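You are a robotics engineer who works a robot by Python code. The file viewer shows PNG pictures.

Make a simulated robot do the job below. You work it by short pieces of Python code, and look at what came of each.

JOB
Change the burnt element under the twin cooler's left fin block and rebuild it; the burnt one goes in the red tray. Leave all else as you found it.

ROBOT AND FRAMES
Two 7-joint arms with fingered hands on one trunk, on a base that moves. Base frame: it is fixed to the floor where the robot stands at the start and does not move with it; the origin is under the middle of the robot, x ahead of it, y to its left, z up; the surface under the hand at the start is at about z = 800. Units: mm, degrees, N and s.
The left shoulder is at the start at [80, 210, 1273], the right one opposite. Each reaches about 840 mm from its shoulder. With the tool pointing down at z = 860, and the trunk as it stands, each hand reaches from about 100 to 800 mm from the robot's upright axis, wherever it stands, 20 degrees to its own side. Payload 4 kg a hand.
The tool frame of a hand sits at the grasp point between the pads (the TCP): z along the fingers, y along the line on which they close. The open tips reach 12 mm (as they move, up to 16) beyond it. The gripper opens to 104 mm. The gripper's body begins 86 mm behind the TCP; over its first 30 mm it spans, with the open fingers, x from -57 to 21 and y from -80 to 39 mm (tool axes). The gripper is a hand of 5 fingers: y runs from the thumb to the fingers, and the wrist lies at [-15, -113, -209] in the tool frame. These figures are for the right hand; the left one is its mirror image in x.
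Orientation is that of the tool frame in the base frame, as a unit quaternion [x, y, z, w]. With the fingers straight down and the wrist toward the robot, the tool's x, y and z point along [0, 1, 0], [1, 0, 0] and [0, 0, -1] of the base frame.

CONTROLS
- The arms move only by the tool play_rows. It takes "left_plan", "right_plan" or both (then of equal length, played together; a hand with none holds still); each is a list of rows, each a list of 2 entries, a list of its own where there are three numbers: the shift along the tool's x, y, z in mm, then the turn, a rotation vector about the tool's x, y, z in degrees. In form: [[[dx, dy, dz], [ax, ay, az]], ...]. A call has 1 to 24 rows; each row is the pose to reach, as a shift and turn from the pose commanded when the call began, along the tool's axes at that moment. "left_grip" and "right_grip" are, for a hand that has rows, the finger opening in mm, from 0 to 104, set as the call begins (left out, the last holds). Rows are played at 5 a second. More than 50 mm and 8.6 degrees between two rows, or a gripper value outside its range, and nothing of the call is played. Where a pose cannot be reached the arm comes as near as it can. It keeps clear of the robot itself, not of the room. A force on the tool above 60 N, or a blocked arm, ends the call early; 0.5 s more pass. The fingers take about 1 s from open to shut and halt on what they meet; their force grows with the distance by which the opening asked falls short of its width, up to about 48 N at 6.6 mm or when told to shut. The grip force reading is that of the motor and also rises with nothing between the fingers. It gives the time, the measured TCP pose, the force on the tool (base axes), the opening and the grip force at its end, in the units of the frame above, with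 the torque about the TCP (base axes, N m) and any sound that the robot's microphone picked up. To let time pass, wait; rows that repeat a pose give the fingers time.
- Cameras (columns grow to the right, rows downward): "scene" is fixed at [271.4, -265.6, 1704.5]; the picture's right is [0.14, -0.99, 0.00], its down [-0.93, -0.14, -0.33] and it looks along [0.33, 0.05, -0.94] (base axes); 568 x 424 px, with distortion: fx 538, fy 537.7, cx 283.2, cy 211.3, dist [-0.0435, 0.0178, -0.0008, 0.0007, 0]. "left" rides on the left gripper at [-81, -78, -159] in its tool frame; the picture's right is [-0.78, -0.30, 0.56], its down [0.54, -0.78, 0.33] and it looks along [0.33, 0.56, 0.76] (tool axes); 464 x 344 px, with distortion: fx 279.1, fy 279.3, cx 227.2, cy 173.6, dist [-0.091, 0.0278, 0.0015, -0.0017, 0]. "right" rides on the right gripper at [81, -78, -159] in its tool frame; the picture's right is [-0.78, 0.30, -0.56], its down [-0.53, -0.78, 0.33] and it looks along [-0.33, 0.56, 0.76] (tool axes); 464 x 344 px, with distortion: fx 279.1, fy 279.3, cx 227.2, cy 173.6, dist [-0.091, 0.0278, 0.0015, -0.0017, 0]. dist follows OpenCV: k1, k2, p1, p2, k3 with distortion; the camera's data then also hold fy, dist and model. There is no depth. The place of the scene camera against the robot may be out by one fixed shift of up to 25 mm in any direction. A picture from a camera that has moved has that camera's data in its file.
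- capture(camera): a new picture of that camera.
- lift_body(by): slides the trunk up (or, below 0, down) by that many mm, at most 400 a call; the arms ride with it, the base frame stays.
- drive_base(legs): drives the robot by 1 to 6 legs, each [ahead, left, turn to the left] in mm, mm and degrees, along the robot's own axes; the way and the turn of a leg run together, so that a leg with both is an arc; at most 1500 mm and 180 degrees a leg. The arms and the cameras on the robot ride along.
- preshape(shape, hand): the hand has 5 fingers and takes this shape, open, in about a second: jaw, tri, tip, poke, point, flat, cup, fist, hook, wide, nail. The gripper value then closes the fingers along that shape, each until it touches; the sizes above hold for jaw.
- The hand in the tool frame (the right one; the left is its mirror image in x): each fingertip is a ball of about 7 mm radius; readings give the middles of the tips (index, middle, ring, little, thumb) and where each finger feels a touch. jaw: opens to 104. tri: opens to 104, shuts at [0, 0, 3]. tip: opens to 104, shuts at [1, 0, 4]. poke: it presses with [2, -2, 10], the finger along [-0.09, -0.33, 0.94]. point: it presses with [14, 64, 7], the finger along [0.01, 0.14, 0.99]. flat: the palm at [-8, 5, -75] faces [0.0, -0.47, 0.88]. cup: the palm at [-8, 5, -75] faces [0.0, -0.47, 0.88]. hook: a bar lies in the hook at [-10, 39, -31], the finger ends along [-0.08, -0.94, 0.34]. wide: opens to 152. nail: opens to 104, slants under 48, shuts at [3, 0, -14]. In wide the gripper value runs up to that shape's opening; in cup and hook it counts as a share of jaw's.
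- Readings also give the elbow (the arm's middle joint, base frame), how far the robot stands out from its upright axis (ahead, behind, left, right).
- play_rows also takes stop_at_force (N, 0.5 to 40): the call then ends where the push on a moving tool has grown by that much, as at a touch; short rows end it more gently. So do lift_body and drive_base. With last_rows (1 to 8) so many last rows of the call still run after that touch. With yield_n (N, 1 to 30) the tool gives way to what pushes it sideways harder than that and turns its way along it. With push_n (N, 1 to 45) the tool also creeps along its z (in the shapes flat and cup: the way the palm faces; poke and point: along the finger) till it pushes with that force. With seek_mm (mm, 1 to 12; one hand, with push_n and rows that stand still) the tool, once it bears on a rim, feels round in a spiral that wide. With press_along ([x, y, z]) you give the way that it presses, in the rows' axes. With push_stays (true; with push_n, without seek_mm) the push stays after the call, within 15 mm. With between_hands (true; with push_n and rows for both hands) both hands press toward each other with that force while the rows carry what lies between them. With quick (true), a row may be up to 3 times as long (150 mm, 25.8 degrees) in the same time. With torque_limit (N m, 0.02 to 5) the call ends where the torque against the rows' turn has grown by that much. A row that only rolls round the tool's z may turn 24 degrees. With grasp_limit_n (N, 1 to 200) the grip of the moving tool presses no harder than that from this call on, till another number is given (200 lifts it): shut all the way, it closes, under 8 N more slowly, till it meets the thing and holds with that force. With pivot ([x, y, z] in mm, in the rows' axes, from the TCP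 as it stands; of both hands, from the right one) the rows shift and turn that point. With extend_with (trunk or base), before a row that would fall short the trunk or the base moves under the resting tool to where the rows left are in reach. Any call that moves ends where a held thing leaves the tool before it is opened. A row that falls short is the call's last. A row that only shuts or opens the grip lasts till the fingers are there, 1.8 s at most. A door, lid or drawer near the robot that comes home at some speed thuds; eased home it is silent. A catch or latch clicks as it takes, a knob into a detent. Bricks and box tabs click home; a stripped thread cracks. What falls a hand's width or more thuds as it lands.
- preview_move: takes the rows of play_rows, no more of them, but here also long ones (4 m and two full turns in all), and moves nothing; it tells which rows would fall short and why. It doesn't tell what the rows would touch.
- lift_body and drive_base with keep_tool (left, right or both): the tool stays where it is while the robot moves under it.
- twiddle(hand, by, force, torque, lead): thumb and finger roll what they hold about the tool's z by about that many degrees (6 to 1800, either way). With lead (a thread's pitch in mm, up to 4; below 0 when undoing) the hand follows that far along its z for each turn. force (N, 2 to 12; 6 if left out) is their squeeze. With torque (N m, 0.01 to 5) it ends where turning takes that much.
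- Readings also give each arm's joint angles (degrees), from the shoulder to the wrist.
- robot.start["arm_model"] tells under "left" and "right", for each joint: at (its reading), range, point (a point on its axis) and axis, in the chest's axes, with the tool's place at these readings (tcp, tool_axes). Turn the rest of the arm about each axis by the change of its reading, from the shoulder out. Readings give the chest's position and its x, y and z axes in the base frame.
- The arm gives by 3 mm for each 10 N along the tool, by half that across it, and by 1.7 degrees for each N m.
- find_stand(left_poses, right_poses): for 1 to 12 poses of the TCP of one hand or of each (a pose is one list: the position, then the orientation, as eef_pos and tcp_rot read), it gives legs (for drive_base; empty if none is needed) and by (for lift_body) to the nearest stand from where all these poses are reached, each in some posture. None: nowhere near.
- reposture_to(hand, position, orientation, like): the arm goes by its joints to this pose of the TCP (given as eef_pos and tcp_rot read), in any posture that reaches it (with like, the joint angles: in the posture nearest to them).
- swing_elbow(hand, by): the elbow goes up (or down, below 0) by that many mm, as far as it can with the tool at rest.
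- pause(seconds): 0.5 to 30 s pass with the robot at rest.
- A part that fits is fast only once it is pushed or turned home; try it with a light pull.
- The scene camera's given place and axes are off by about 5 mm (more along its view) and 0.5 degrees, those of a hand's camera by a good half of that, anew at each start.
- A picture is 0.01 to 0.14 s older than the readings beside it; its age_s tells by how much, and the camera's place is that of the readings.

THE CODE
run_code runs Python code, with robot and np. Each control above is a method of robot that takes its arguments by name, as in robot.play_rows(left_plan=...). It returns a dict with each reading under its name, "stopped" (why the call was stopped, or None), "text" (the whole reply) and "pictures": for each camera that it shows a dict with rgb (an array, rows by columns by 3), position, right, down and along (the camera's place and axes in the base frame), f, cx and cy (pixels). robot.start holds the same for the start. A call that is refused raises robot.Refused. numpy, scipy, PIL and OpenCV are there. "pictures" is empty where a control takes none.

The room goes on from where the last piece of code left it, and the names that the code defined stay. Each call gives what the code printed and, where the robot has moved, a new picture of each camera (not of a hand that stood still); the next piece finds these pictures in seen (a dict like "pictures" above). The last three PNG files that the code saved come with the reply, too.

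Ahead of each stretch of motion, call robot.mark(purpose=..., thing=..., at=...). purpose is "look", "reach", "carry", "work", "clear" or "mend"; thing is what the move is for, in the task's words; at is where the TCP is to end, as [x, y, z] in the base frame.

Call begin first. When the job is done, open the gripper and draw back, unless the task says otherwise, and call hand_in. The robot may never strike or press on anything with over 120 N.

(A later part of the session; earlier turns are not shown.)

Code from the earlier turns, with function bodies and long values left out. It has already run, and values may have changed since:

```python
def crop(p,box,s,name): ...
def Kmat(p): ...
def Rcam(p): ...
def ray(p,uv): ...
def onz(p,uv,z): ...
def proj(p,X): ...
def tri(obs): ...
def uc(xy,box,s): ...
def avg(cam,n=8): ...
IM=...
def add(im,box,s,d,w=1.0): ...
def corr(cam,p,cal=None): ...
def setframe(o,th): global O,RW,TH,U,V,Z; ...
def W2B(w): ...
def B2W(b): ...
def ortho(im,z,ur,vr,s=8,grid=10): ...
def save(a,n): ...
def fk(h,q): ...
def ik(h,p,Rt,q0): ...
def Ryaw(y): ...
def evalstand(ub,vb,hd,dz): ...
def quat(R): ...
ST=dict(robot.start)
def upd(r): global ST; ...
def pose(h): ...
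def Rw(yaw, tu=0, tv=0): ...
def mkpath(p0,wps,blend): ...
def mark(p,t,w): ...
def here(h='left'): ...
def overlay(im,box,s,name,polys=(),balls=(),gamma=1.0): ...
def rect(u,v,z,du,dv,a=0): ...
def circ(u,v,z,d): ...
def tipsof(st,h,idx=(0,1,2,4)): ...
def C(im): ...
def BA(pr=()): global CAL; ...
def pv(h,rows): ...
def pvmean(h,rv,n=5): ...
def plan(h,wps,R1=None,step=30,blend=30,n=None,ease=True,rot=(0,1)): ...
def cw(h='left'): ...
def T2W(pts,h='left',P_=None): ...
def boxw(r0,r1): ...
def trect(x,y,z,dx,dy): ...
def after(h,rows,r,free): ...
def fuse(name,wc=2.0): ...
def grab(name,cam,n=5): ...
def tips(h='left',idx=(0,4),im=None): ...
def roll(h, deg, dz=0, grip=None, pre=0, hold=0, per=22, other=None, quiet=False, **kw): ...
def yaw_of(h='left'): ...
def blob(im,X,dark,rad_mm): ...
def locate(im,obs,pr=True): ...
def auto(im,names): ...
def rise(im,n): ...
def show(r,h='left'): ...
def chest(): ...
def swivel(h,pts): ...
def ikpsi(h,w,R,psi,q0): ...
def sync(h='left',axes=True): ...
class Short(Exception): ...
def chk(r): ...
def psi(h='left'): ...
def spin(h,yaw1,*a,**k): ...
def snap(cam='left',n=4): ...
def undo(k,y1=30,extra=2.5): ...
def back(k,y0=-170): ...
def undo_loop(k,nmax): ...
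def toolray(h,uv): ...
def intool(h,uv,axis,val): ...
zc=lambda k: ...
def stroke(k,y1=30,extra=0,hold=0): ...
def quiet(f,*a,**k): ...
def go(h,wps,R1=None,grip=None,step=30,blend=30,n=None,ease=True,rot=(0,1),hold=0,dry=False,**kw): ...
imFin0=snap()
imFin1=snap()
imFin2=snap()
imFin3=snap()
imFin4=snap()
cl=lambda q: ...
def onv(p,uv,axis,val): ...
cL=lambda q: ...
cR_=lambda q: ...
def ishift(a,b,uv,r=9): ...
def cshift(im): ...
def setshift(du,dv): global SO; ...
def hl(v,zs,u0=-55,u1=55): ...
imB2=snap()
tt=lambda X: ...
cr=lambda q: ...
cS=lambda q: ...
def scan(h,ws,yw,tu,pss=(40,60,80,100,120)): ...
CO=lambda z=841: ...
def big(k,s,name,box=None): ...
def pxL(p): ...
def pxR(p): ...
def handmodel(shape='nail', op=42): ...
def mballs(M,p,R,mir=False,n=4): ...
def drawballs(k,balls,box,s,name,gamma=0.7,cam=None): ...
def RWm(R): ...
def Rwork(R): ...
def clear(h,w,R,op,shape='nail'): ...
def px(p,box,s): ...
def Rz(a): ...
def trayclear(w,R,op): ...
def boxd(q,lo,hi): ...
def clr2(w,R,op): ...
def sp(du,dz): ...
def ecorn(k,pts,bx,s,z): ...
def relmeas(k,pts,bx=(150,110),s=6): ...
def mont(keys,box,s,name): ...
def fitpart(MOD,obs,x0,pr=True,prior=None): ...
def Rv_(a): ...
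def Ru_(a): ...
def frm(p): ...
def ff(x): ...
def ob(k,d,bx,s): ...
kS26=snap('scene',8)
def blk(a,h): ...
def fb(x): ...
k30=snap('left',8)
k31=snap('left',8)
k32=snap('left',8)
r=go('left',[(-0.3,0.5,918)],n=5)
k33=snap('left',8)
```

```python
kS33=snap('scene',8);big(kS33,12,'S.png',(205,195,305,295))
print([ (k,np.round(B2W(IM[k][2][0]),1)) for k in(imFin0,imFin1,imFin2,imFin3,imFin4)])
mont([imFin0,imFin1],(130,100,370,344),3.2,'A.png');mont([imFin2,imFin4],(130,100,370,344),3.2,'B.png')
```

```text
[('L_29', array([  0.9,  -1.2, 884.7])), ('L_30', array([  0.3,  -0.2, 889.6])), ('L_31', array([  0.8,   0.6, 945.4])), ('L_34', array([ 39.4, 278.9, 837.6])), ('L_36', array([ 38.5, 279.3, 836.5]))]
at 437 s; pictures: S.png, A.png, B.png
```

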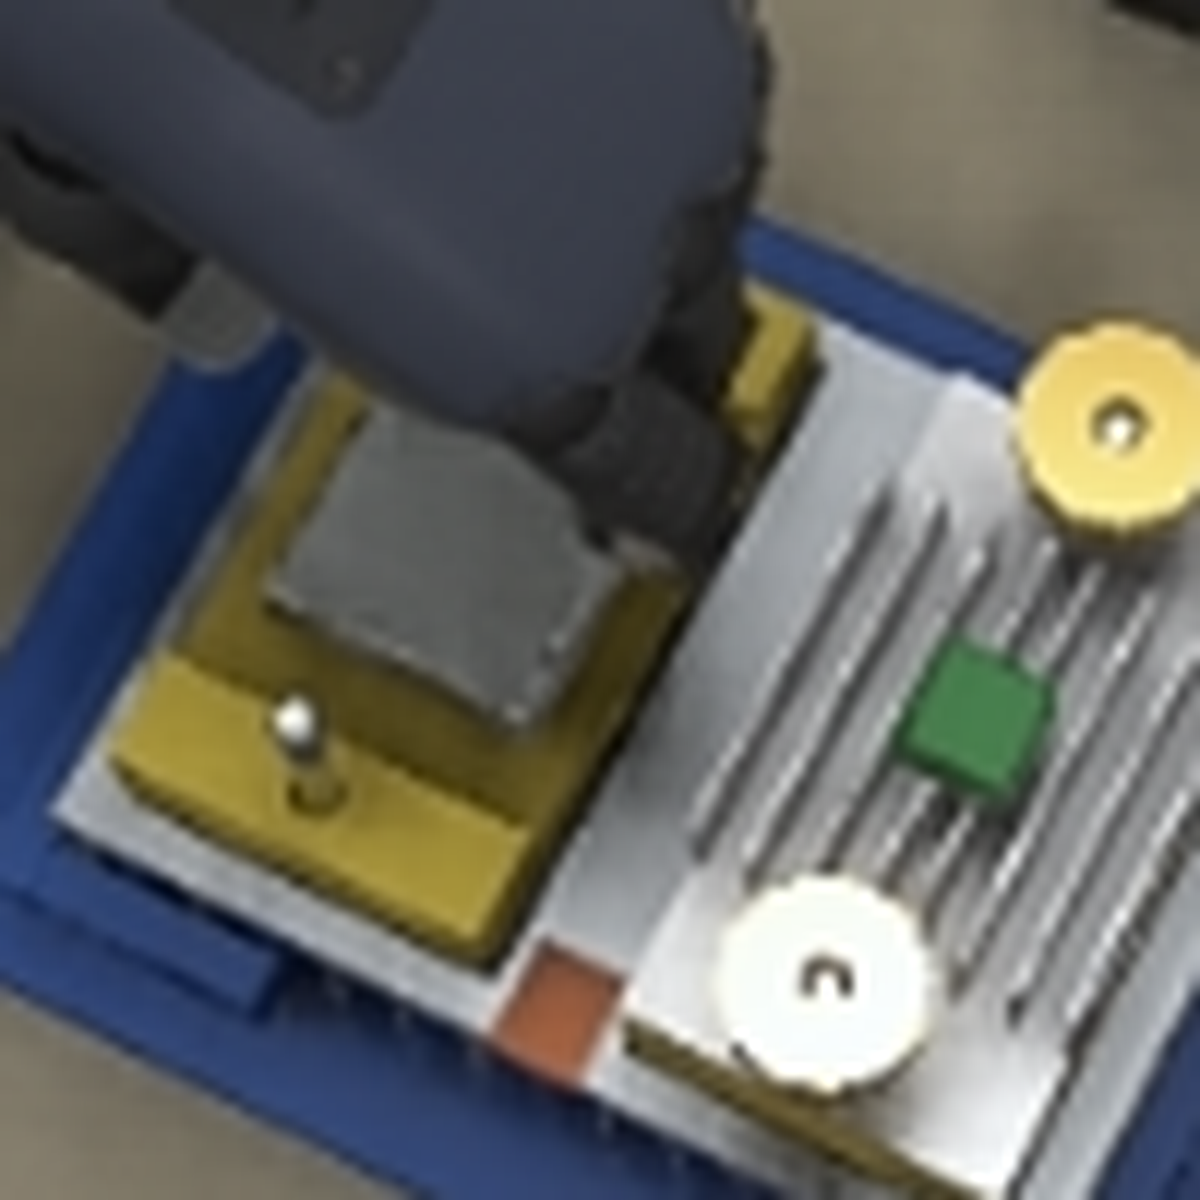

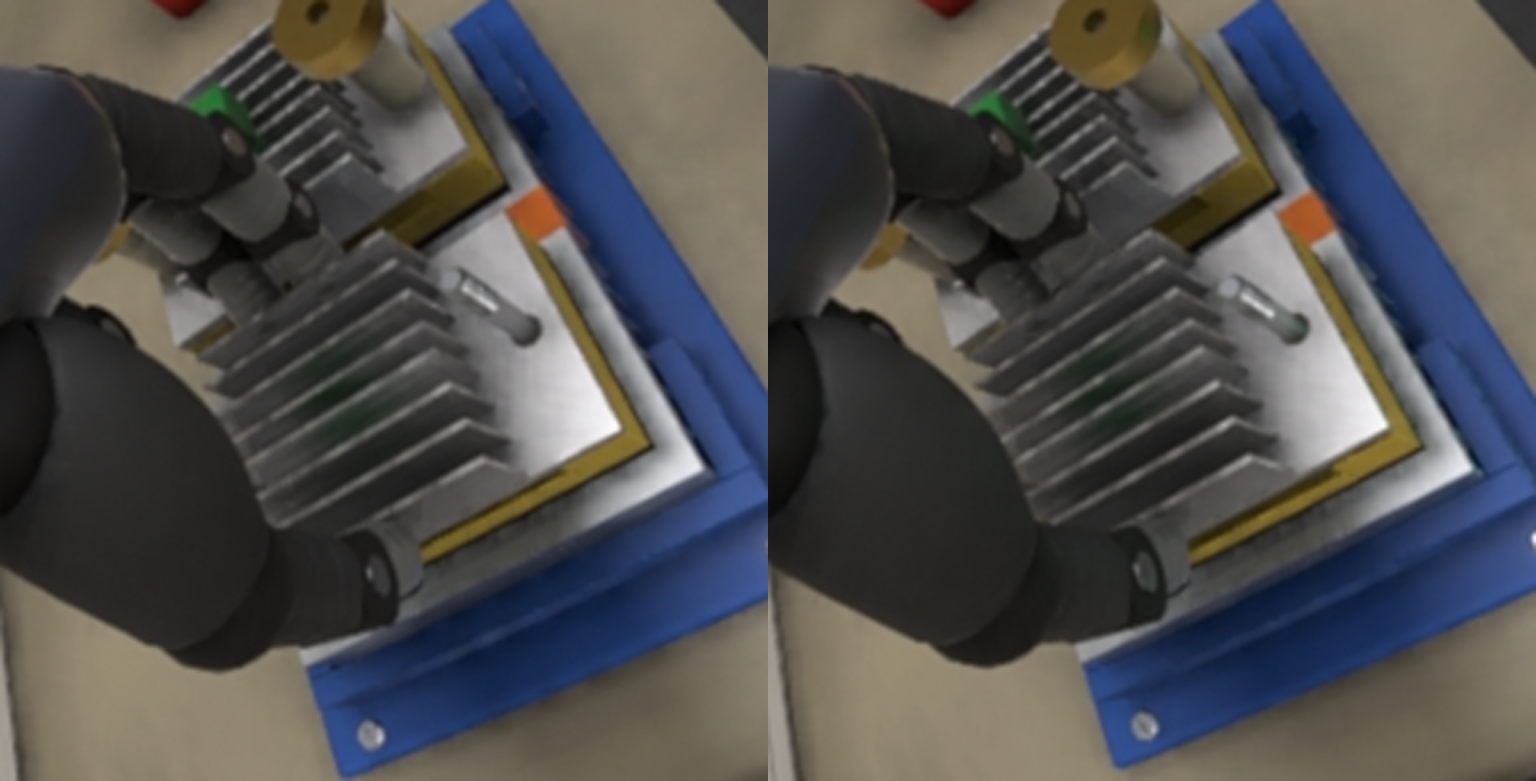

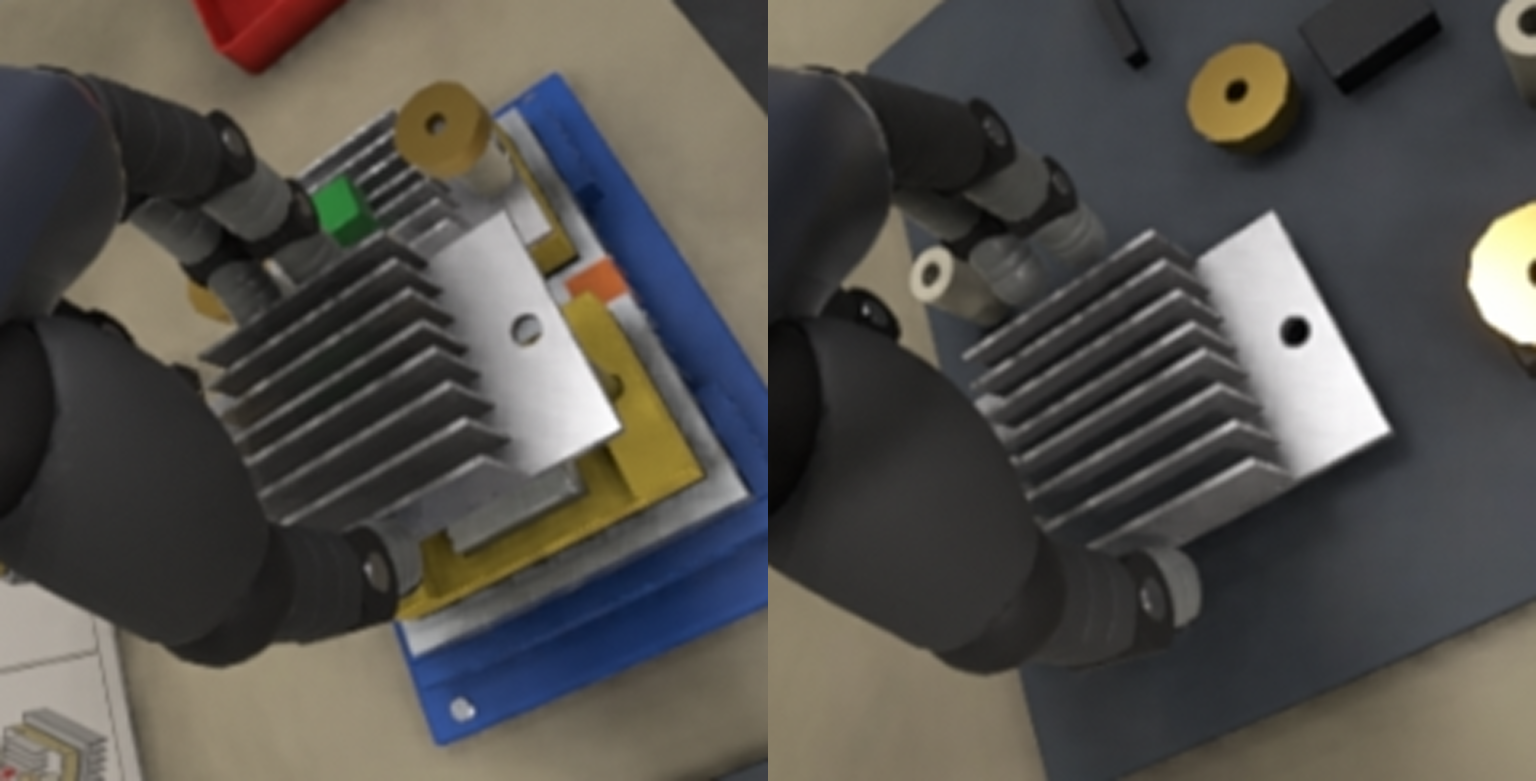

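```python
auto(k33,['scrFL','scrBL','orange']);auto(k32,['scrFL','scrBL','orange'])
def T3(L): 
    X,e=tri([(C(k),px(p,bx,s)) for k,p,bx,s in L]);return np.round(B2W(X),1),np.round(e,1).tolist()
print('FL',T3([(k33,(486,595),(215,150),6),(k32,(447,416),(185,165),5.5),(kS33,(266,590),(205,195),12)]))
print('FR',T3([(k33,(372,345),(215,150),6),(k32,(334,138),(185,165),5.5),(kS33,(526,726),(205,195),12)]))
print('frameFL',T3([(k33,(711,541),(215,150),6),(k32,(698,347),(185,165),5.5),(kS33,(107,759),(205,195),12)]))
print('frameFR',T3([(k33,(514,188),(215,150),6),(kS33,(476,942),(205,195),12)]))
```

```text
3 features
L_116 located TCP [ -0.13   1.95 917.43] shift [ 0.24  1.   -0.33] res [ 1.1 -0.4 -0.2 -0.  -0.5  1.2]
3 features
L_115 located TCP [ -0.04   0.42 863.61] shift [ 0.24  0.61 -0.48] res [ 1.1 -0.3 -0.1 -0.2 -0.7  2. ]
FL (array([-18.4,  20.9, 858.6]), [[0.2, -0.5], [0.6, -0.0], [0.1, -0.4]])
FR (array([-18.4, -19. , 857.8]), [[0.2, -0.9], [1.0, 0.1], [0.1, -0.7]])
frameFL (array([-48.3,  28.1, 859.2]), [[0.7, -0.9], [0.9, 0.2], [0.3, -0.7]])
frameFR (array([-47.7, -27.6, 858.3]), [[1.0, -0.5], [0.3, -0.5]])
at 437 s; pictures: none, as the robot has not moved
```

```python
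mark('reach','fin block',(38.5,280,838))
r=robot.preshape(shape='tri',hand='left');upd(r)
r=go('left',[(10,70,925),(38.5,280,910),(38.5,280,862)],grip=68,n=12,blend=30)
sync('left');print(ST['left_fingertips'])
k34=snap('left',8);big(k34,5,'A.png',(160,130,400,344));big(kS33,14,'S.png',(75,115,160,200))
```

```text
left W [ 37.  279.2 862.8] yaw -90.0 tilt [-0.2 -0.2] F [-0.1 -0.4  0.4]  T [ 0.01 -0.03 -0.01] gap 67.7 gf 0.1 t 440.9
   meas-cmd [-1.5  -0.81  0.8 ] [-0.15  0.21  0.02] cmd [ 38.5 280.  862. ]
sync left [ 38.48 280.1  862.  ] yaw -89.98 tilt [0. 0.] vs tracked [-0.02  0.1   0.  ] vs meas [ 1.48  0.91 -0.8 ]
[[-9.8, 40.9, 4.4], [8.4, 41.0, 4.1], [25.0, -6.8, -55.6], [36.7, -8.4, -61.5], [-0.7, -42.5, 2.4]]
at 441 s; pictures: scene, left, A.png, S.png
```

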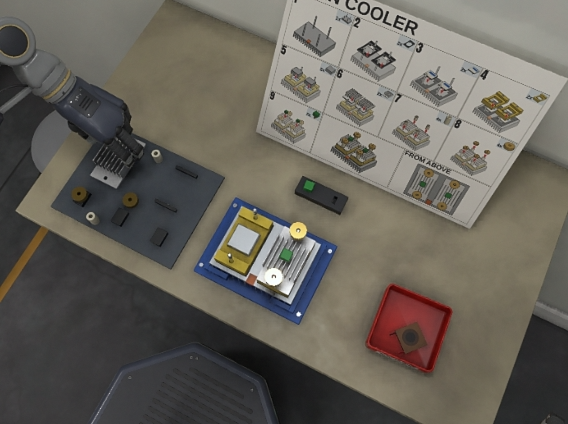

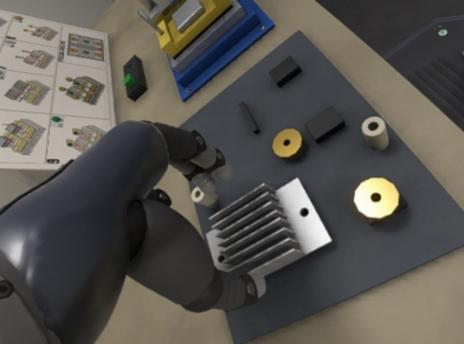

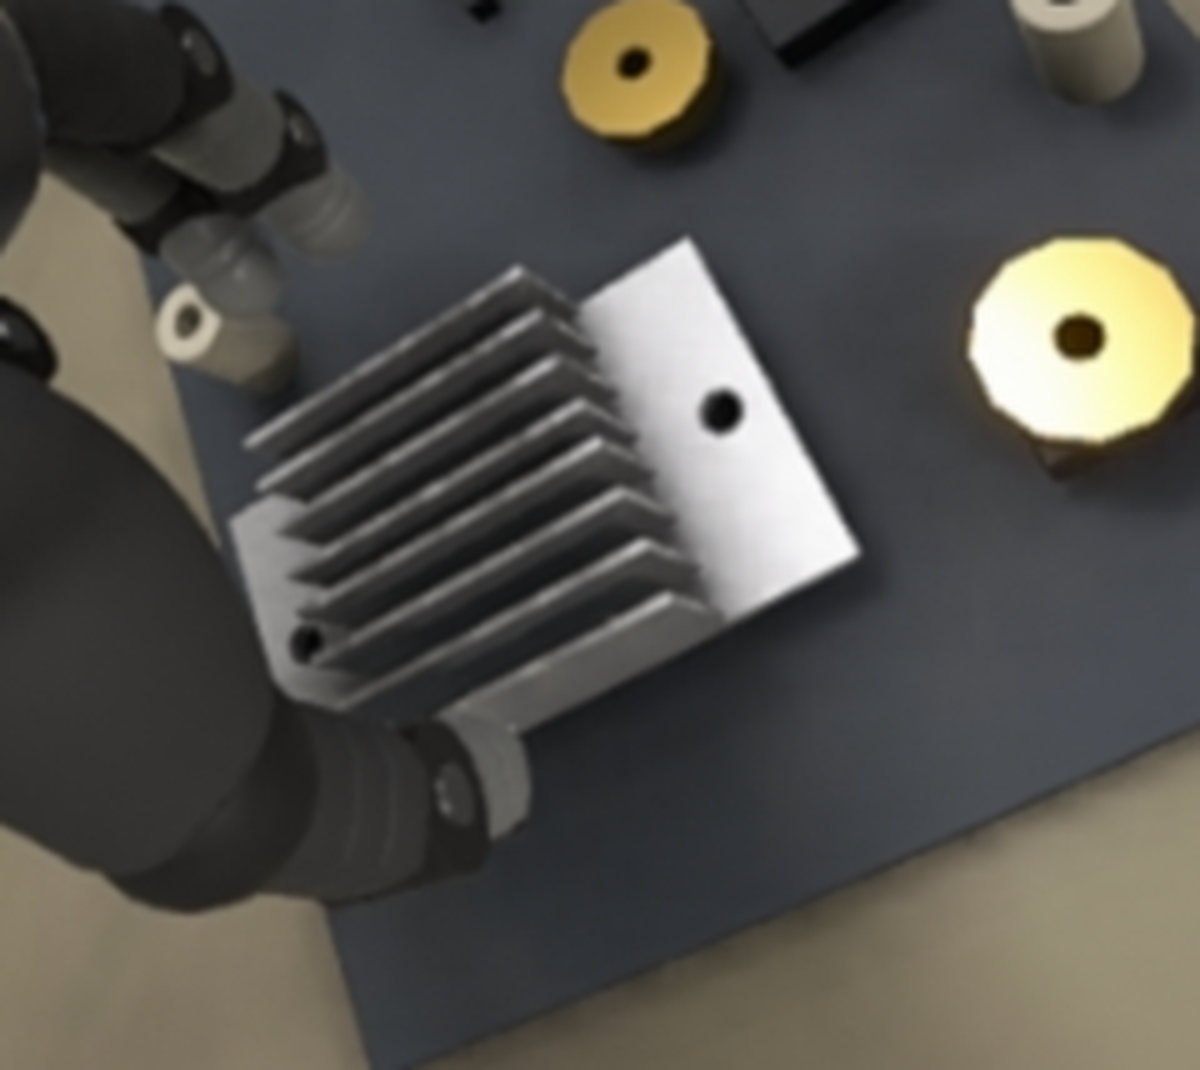

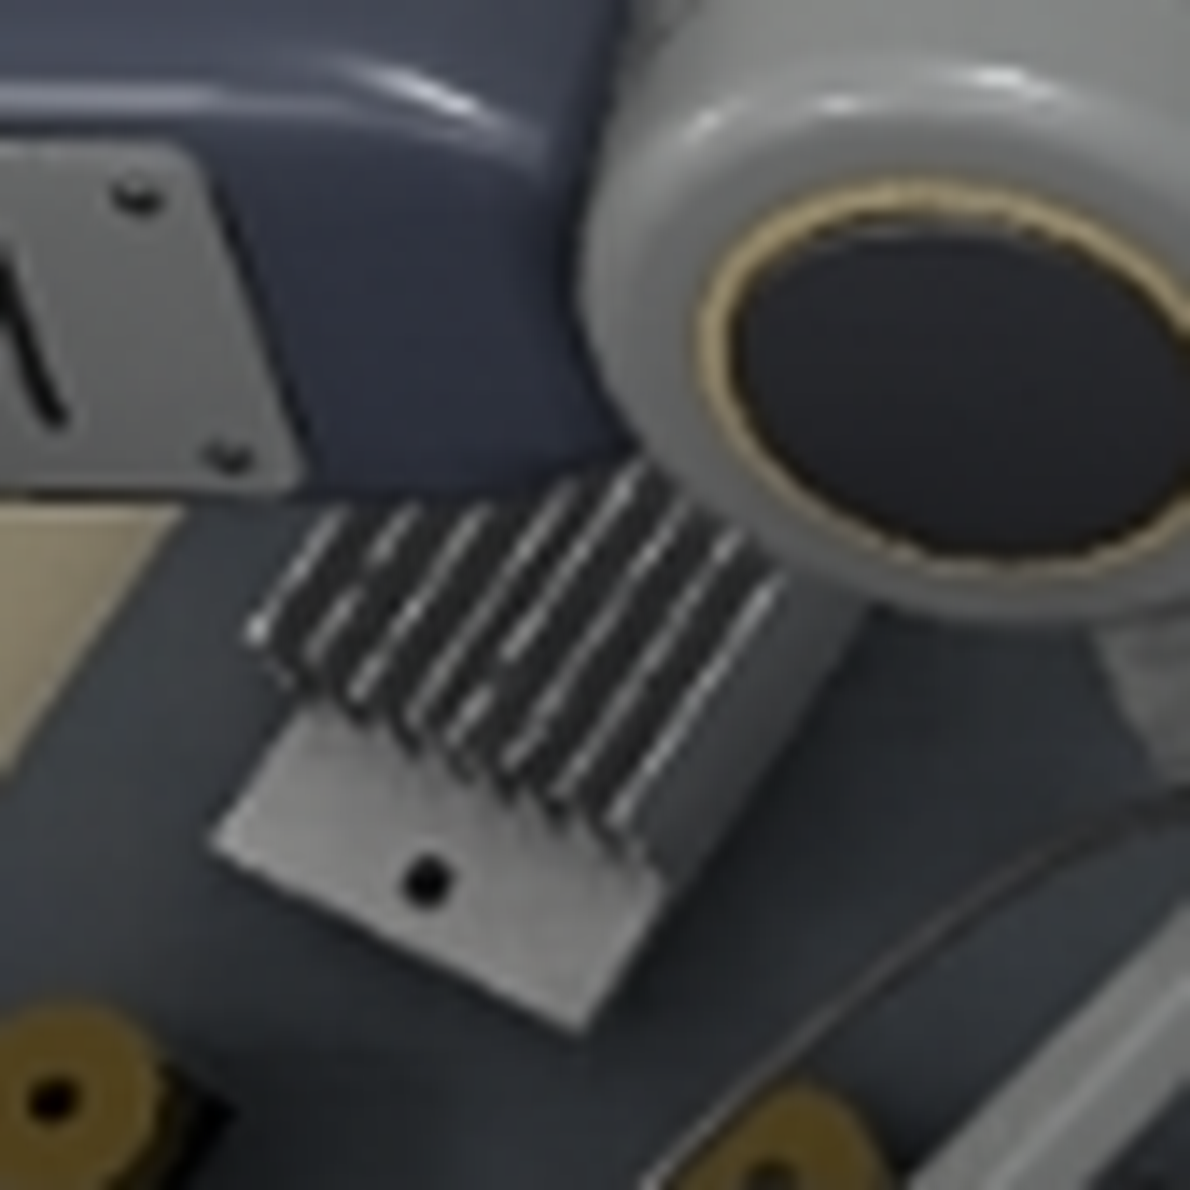

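```python
r=go('left',[(38.5,280,838.0)],n=4)
mark('work','fin block: grip',(38.5,280,838))
r=robot.play_rows(left_plan=[[[0,0,0],[0,0,0]]]*3,left_grip=20,grasp_limit_n=12);upd(r);show(r)
k35=snap('left',8);mont([k35,imFin2],(160,130,350,310),4,'A.png')
```

```text
left W [ 38.2 278.7 838.1] yaw -90.0 tilt [-0.3 -0.2] F [-0.2 -0.9  0.5]  T [0.01 0.   0.02] gap 67.7 gf 0.0 t 442.0
   meas-cmd [-0.3  -1.25  0.1 ] [-0.17  0.32 -0.01] cmd [ 38.5 280.  838. ]
left W [ 38.3 278.9 838.2] yaw -90.0 tilt [-0.2 -0.2] F [0.2 0.3 0. ] Fm [-0.2 -0.   0.1] T [ 0.02  0.01 -0.01] gap 49.6 gf 12.2 t 443.6
   | left_touch: [[-8.1, 27.1, 3.8], [9.3, 26.9, 3.5], -, -, [0.1, -28.8, 3.3]]
at 444 s; pictures: scene, left, A.png
```

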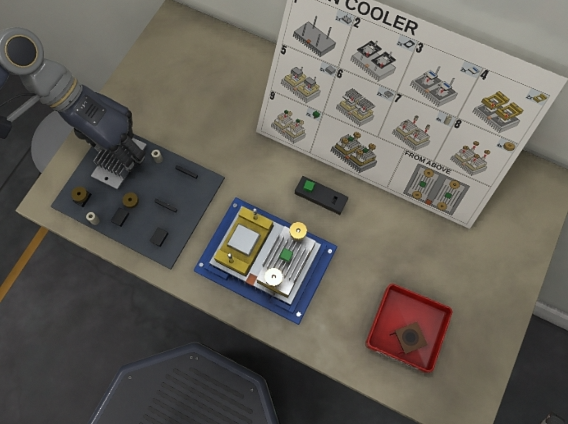

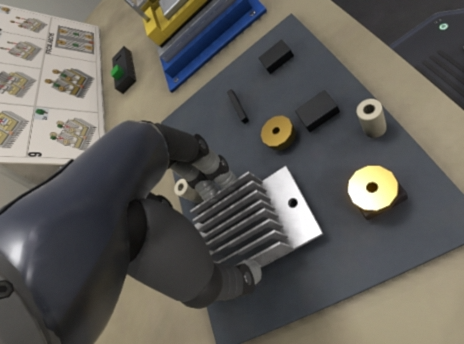

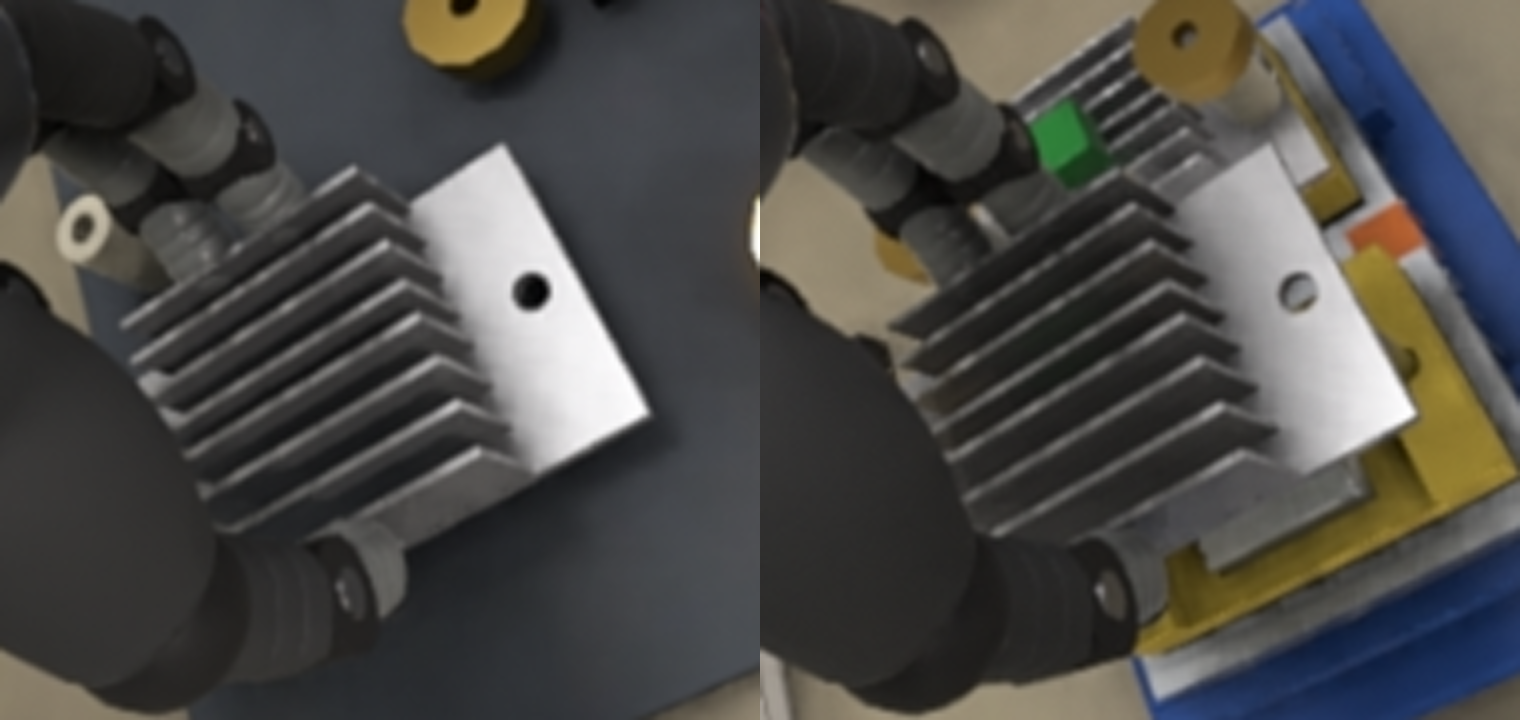

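```python
sync('left');w=cw('left')
mark('carry','fin block',(0,-0.9,885))
r=go('left',[(w[0],w[1],900),(25,180,945),(0,20,945),(-0.8,-0.3,931)],n=17,blend=20)
sync('left')
k36=snap('left',8);big(k36,6,'A.png',(180,140,390,344));big(imFin2,6,'B.png',(180,140,390,344));kS36=snap('scene',8);big(kS36,12,'S.png',(190,185,290,285))
```

```text
sync left [ 38.32 279.94 838.  ] yaw -89.98 tilt [0. 0.] vs tracked [-0.18 -0.06  0.  ] vs meas [ 0.06  1.06 -0.2 ]
left W [  0.3  -1.7 931.5] yaw -90.0 tilt [-0.2 -0.2] F [-0.3  0.2 -1. ]  T [ 0.04 -0.03  0.03] gap 49.6 gf 11.9 t 447.4
   | left_touch: [[-8.6, 27.1, 3.1], [8.8, 26.8, 4.0], -, -, [-0.6, -29.2, 3.0]]
   meas-cmd [ 1.1 -1.4  0.5] [-0.15  0.21 -0.01] cmd [ -0.8  -0.3 931. ]
sync left [ -0.72  -0.24 931.  ] yaw -90.01 tilt [0. 0.] vs tracked [0.08 0.06 0.  ] vs meas [-1.02  1.46 -0.5 ]
at 447 s; pictures: scene, left, A.png, B.png, S.png
```

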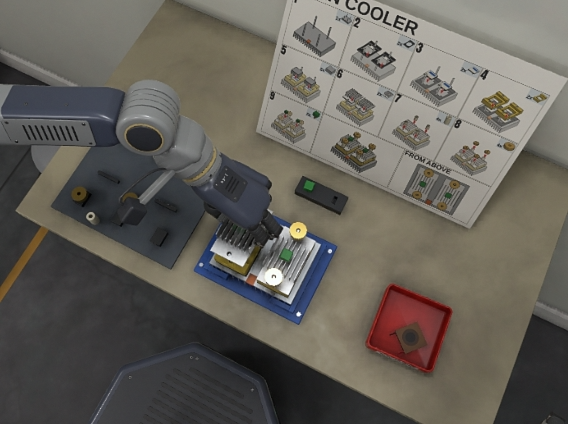

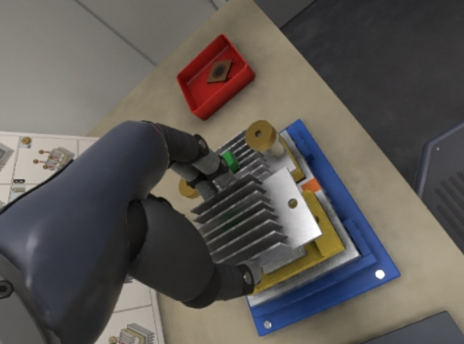

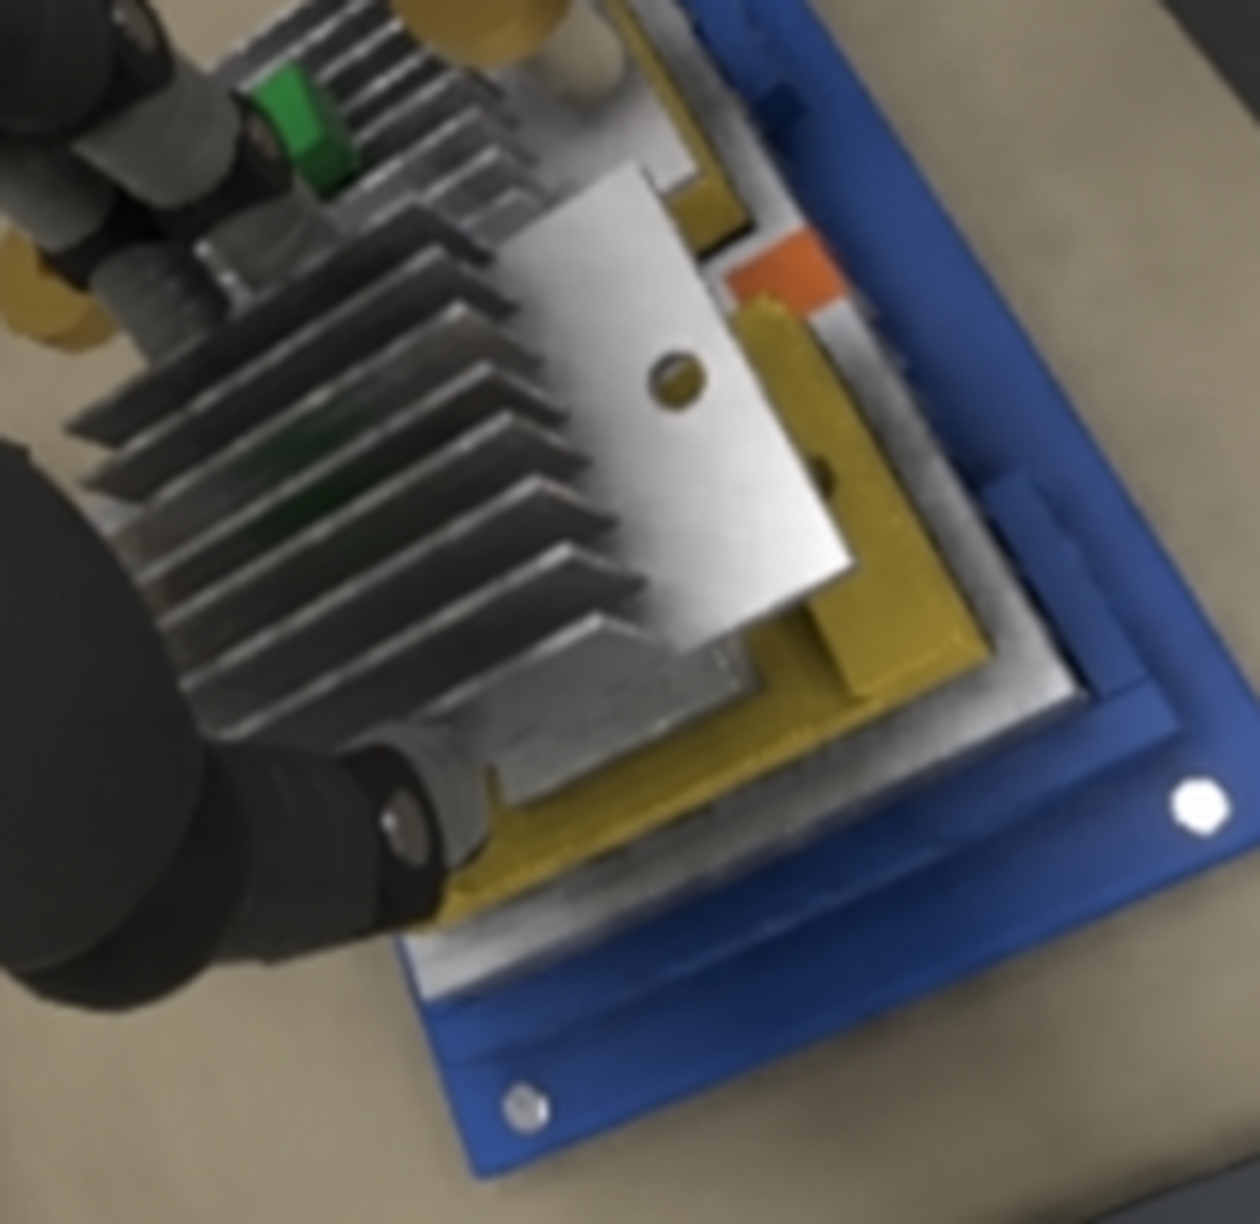

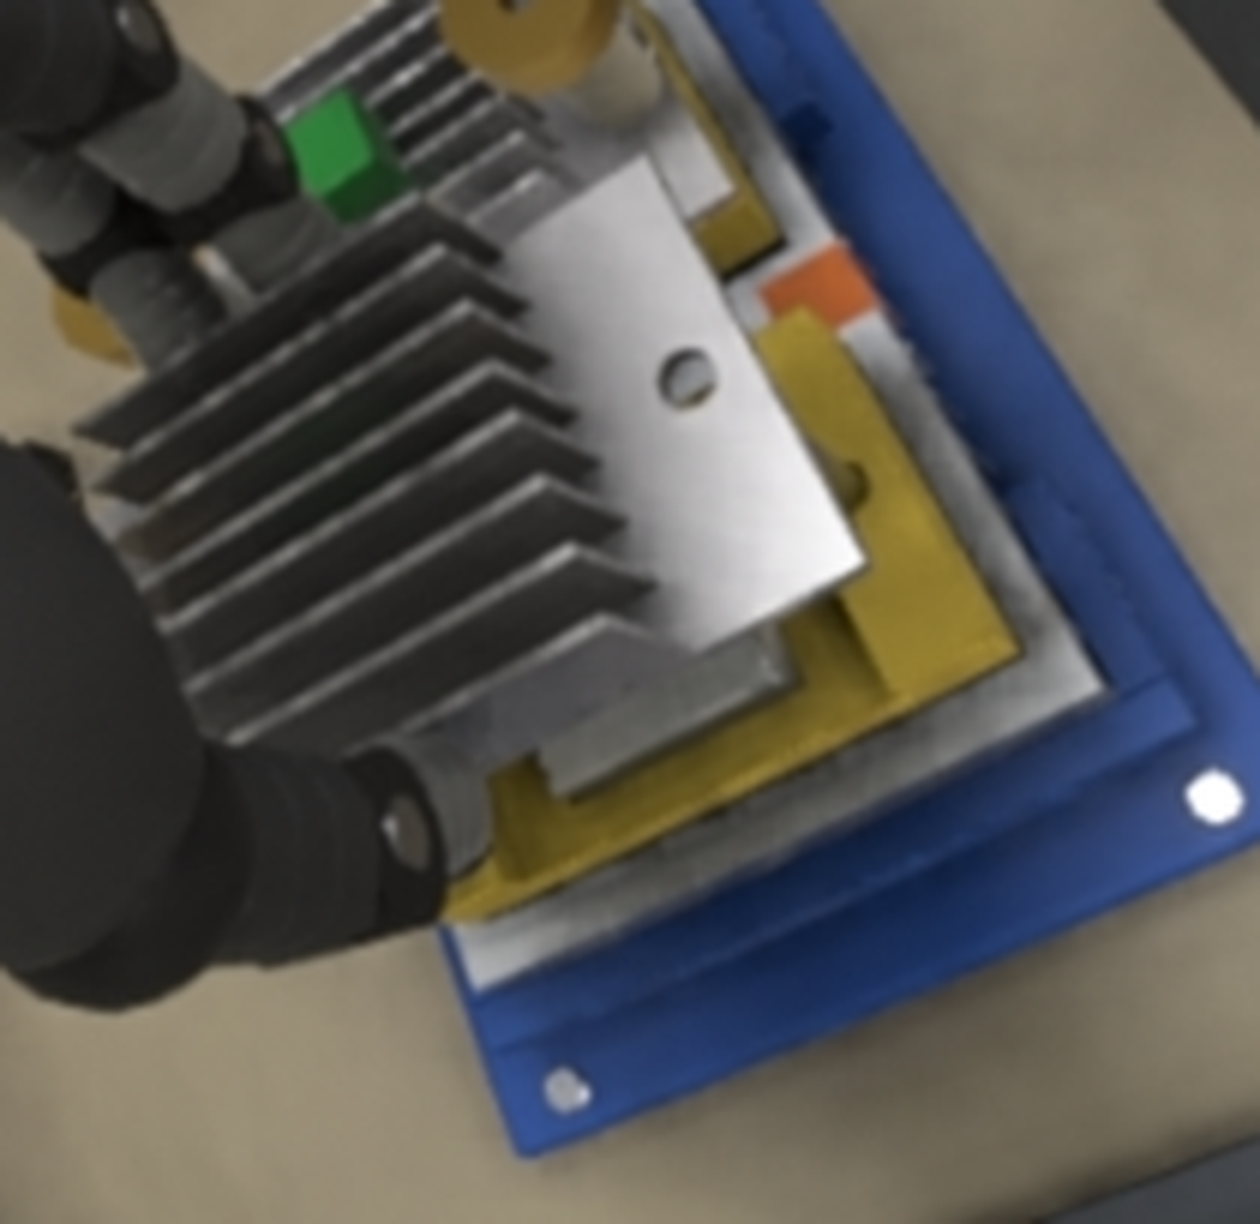

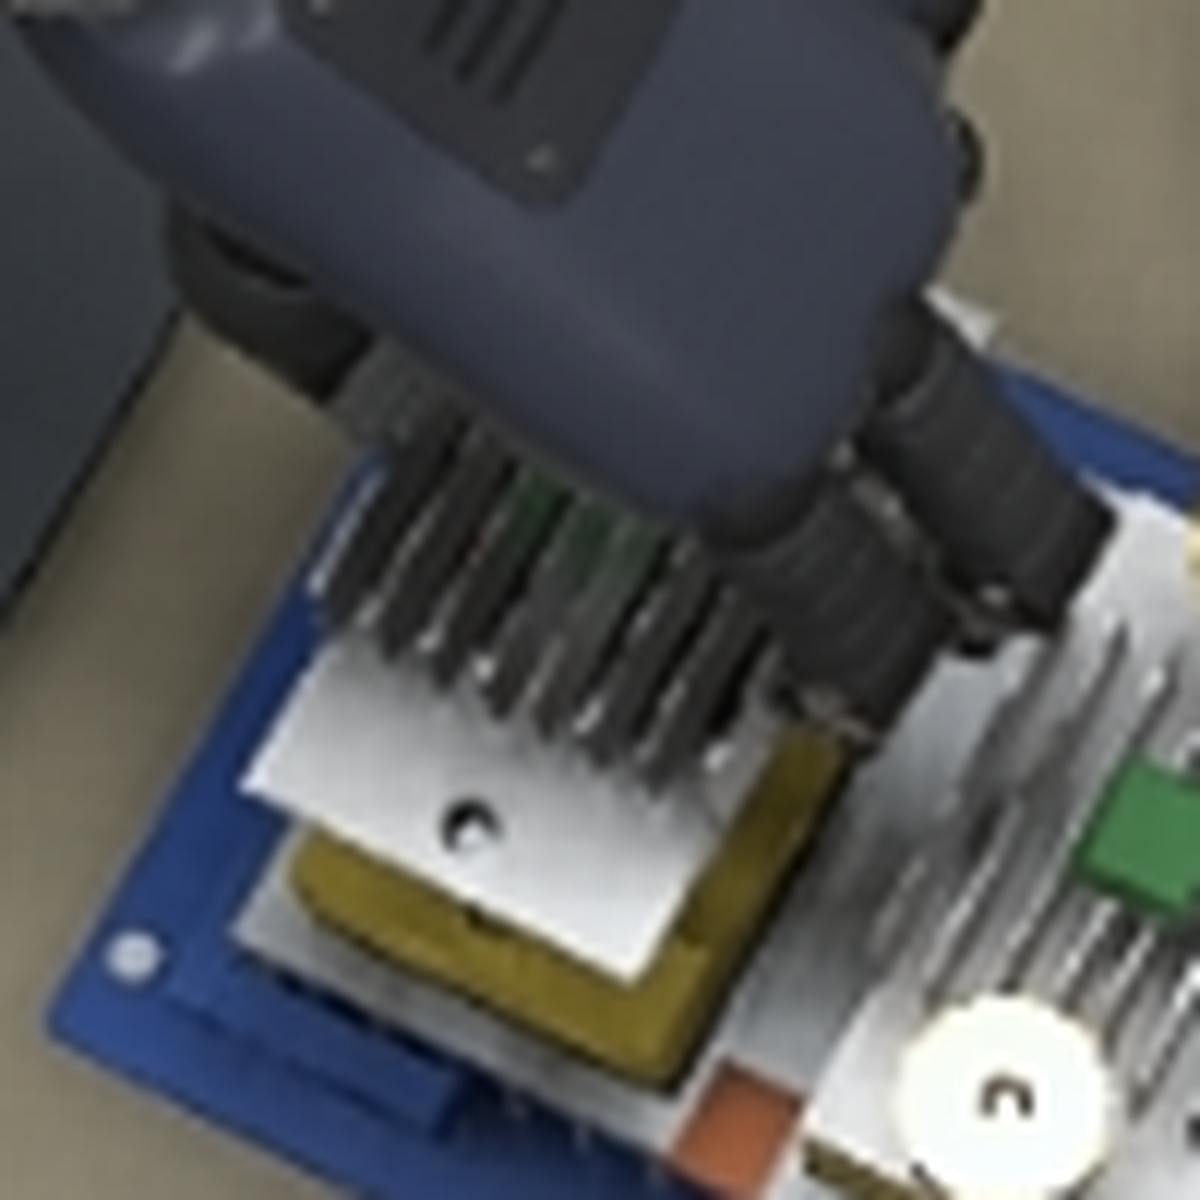

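```python
t36=auto(k36,['scrFL','scrBL'])
print('hole',T3([(k36,(678,381),(180,140),6),(kS36,(472,826),(190,185),12)]))
print('FL',T3([(k36,(855,561),(180,140),6),(kS36,(241,789),(190,185),12)]))
print('FR',T3([(k36,(639,163),(180,140),6),(kS36,(633,985),(190,185),12)]))
for z in(908.5,909.5):
    print(z,relmeas(kS36,{'hole':((472,826),z),'FL':((241,789),z),'FR':((633,985),z)},(190,185),12))
    print(z,relmeas(k36,{'hole':((678,381),z),'FL':((855,561),z),'FR':((639,163),z),'finFL':((600,616),z+23.7),'finBL':((230,737),z+23.7)},(180,140),6))
print(relmeas(kS33,{'sF':((294,718),901)},(205,195),12),relmeas(kS26,{'sF':((294,718),901),'sB':((598,178),901)},(205,195),12))
tF2=auto(imFin2,['scrFL','scrBL']);z=tF2[2]-21.4
print(z,relmeas(imFin2,{'hole':((688,378),z),'FL':((867,559),z),'FR':((646,154),z)},(180,140),6))
tF1=auto(imFin1,['scrFL','scrBL']);z=tF1[2]-21.4
print(z,relmeas(imFin1,{'hole':((688,378),z),'FL':((867,559),z),'FR':((646,154),z)},(180,140),6))
print(relmeas(imFin1,{'sF':((1228-768,288),901)},(130,100),3.2))
```

```text
2 features
L_120 located TCP [ -0.88  -1.27 931.9 ] shift [-0.35 -0.03  0.45] res [ 0.3 -0.1 -0.3  0.1]
hole (array([-41.4,  -1. , 910.1]), [[0.1, -0.0], [0.0, -0.0]])
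FL (array([-50.2,  27.1, 910.6]), [[0.6, -0.3], [0.1, -0.2]])
FR (array([-49.6, -28.7, 909.5]), [[0.5, -0.3], [0.1, -0.2]])
908.5 {'hole': array([-41.11886191,  -0.72607183, 908.5       ]), 'FL': array([-50.28960131,  27.56261499, 908.5       ]), 'FR': array([-49.84923952, -28.5805384 , 908.5       ])}
908.5 {'hole': array([-40.97635121,  -1.73143733, 908.5       ]), 'FL': array([-49.445679  ,  26.44846622, 908.5       ]), 'FR': array([-49.01254117, -29.37553029, 908.5       ]), 'finFL': array([-28.55638682,  25.98213642, 932.2       ]), 'finBL': array([ 16.74138258,  18.29598958, 932.2       ])}
909.5 {'hole': array([-41.30916618,  -0.93466279, 909.5       ]), 'FL': array([-50.46827832,  27.3181578 , 909.5       ]), 'FR': array([-50.02847484, -28.75381368, 909.5       ])}
909.5 {'hole': array([-41.19852241,  -1.29832174, 909.5       ]), 'FL': array([-49.62099269,  26.72567335, 909.5       ]), 'FR': array([-49.19025125, -28.78947067, 909.5       ]), 'finFL': array([-28.89117069,  26.30414645, 933.2       ]), 'finBL': array([ 16.11816324,  18.66694147, 933.2       ])}
{'sF': array([-40.953605  ,  -0.15243938, 901.        ])} {'sF': array([-40.953605  ,  -0.15243938, 901.        ]), 'sB': array([ 41.04152713,  -0.12572161, 901.        ])}
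2 features
L_31 located TCP [ -0.04  -0.37 945.53] shift [-0.41  0.05  0.48] res [ 0.3 -0.2 -0.3  0.2]
924.1297437335247 {'hole': array([-41.72431056,   0.52688851, 924.12974373]), 'FL': array([-50.09500579,  28.45413431, 924.12974373]), 'FR': array([-49.76700774, -27.55780417, 924.12974373])}
2 features
L_30 located TCP [  0.07  -0.14 890.03] shift [-0.19  0.17  0.43] res [ 0.2 -0.  -0.2  0. ]
868.6310879826644 {'hole': array([-41.60564038,   0.68852619, 868.63108798]), 'FL': array([-49.99494764,  28.62275716, 868.63108798]), 'FR': array([-49.63164278, -27.42275627, 868.63108798])}
{'sF': array([-40.93421347,   0.52530223, 901.        ])}
at 447 s; pictures: none, as the robot has not moved
```

```python
r=go('left',[(-0.5,0.5,929),(-0.5,0.5,883.5)],R1=Rw(-90.25),n=12,ease=False,blend=0.5,rot=(0,0.08),stop_at_force=3)
sync('left')
k37=snap('left',8);mont([k37,imFin0],(170,130,350,310),4.2,'A.png')
```

```text
left W [ -1.2   0.9 905.9] yaw -90.1 tilt [-0.3 -0.2] F [ 1.1 -0.2 -0.4]  T [-0.04  0.02 -0.01] gap 49.5 gf 11.9 t 449.6
   | left_touch: [[-9.1, 27.9, 4.5], [9.5, 28.3, 3.1], -, -, [-0.7, -27.9, 2.9]]
   | stopped in row 9 (left hand): the force on the tool changed by as much as was asked; the commanded pose now lies on the row's line, as far along as the tool got
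   meas-cmd [-0.7   0.36 -0.  ] [-0.17  0.32  0.14] cmd [ -0.5   0.5 905.9]
sync left [ -0.66   0.51 905.  ] yaw -90.23 tilt [0. 0.] vs tracked [-0.16  0.01 -0.9 ] vs meas [ 0.54 -0.34 -0.9 ]
at 450 s; pictures: scene, left, A.png
```

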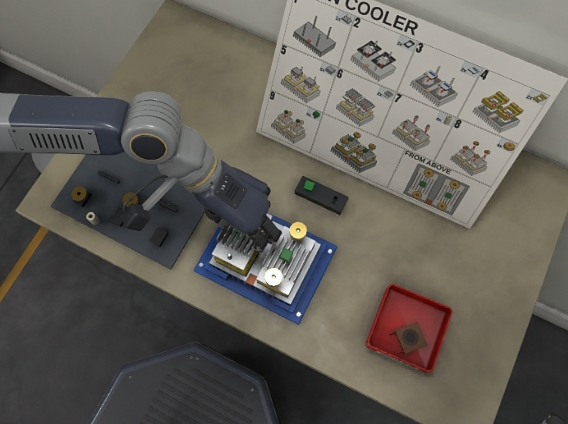

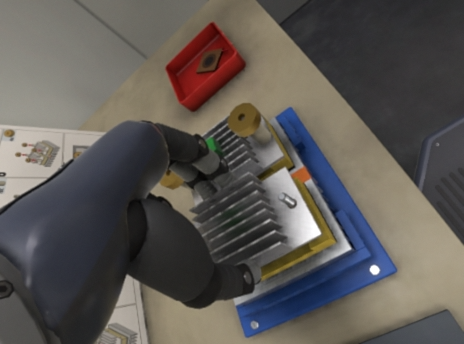

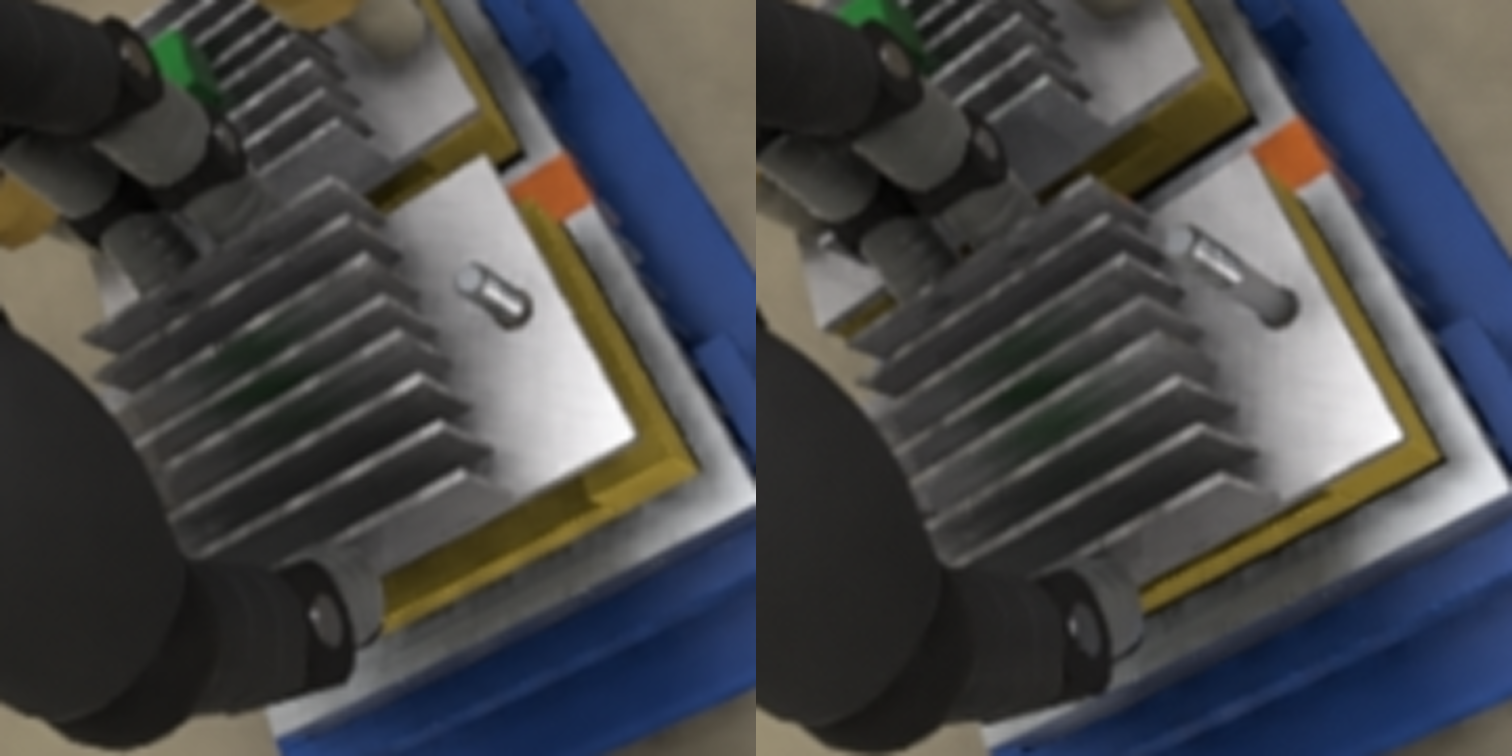

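```python
r=go('left',[(-0.1,0.35,903.5),(-0.1,0.35,883.5)],n=6,ease=False,blend=0.5,stop_at_force=3.5)
sync('left')
k38=snap('left',8);mont([k38,imFin0],(170,130,350,310),4.2,'A.png')
```

```text
left W [  0.6  -0.4 885.1] yaw -89.9 tilt [-0.2 -0.3] F [-0.3  0.4  3.2]  T [-0.15 -0.01  0.  ] gap 49.6 gf 12.0 t 451.4
   | left_touch: [[-9.5, 28.6, 4.2], [8.4, 26.4, 3.4], -, -, [-0.5, -27.9, 2.9]]
   meas-cmd [ 0.71 -0.78  1.6 ] [-0.26  0.19  0.35] cmd [ -0.1   0.3 883.5]
sync left [ -0.32   0.11 884.01] yaw -90.21 tilt [-0.03  0.  ] vs tracked [-0.22 -0.24  0.51] vs meas [-0.93  0.55 -1.09]
at 451 s; pictures: scene, left, A.png
```

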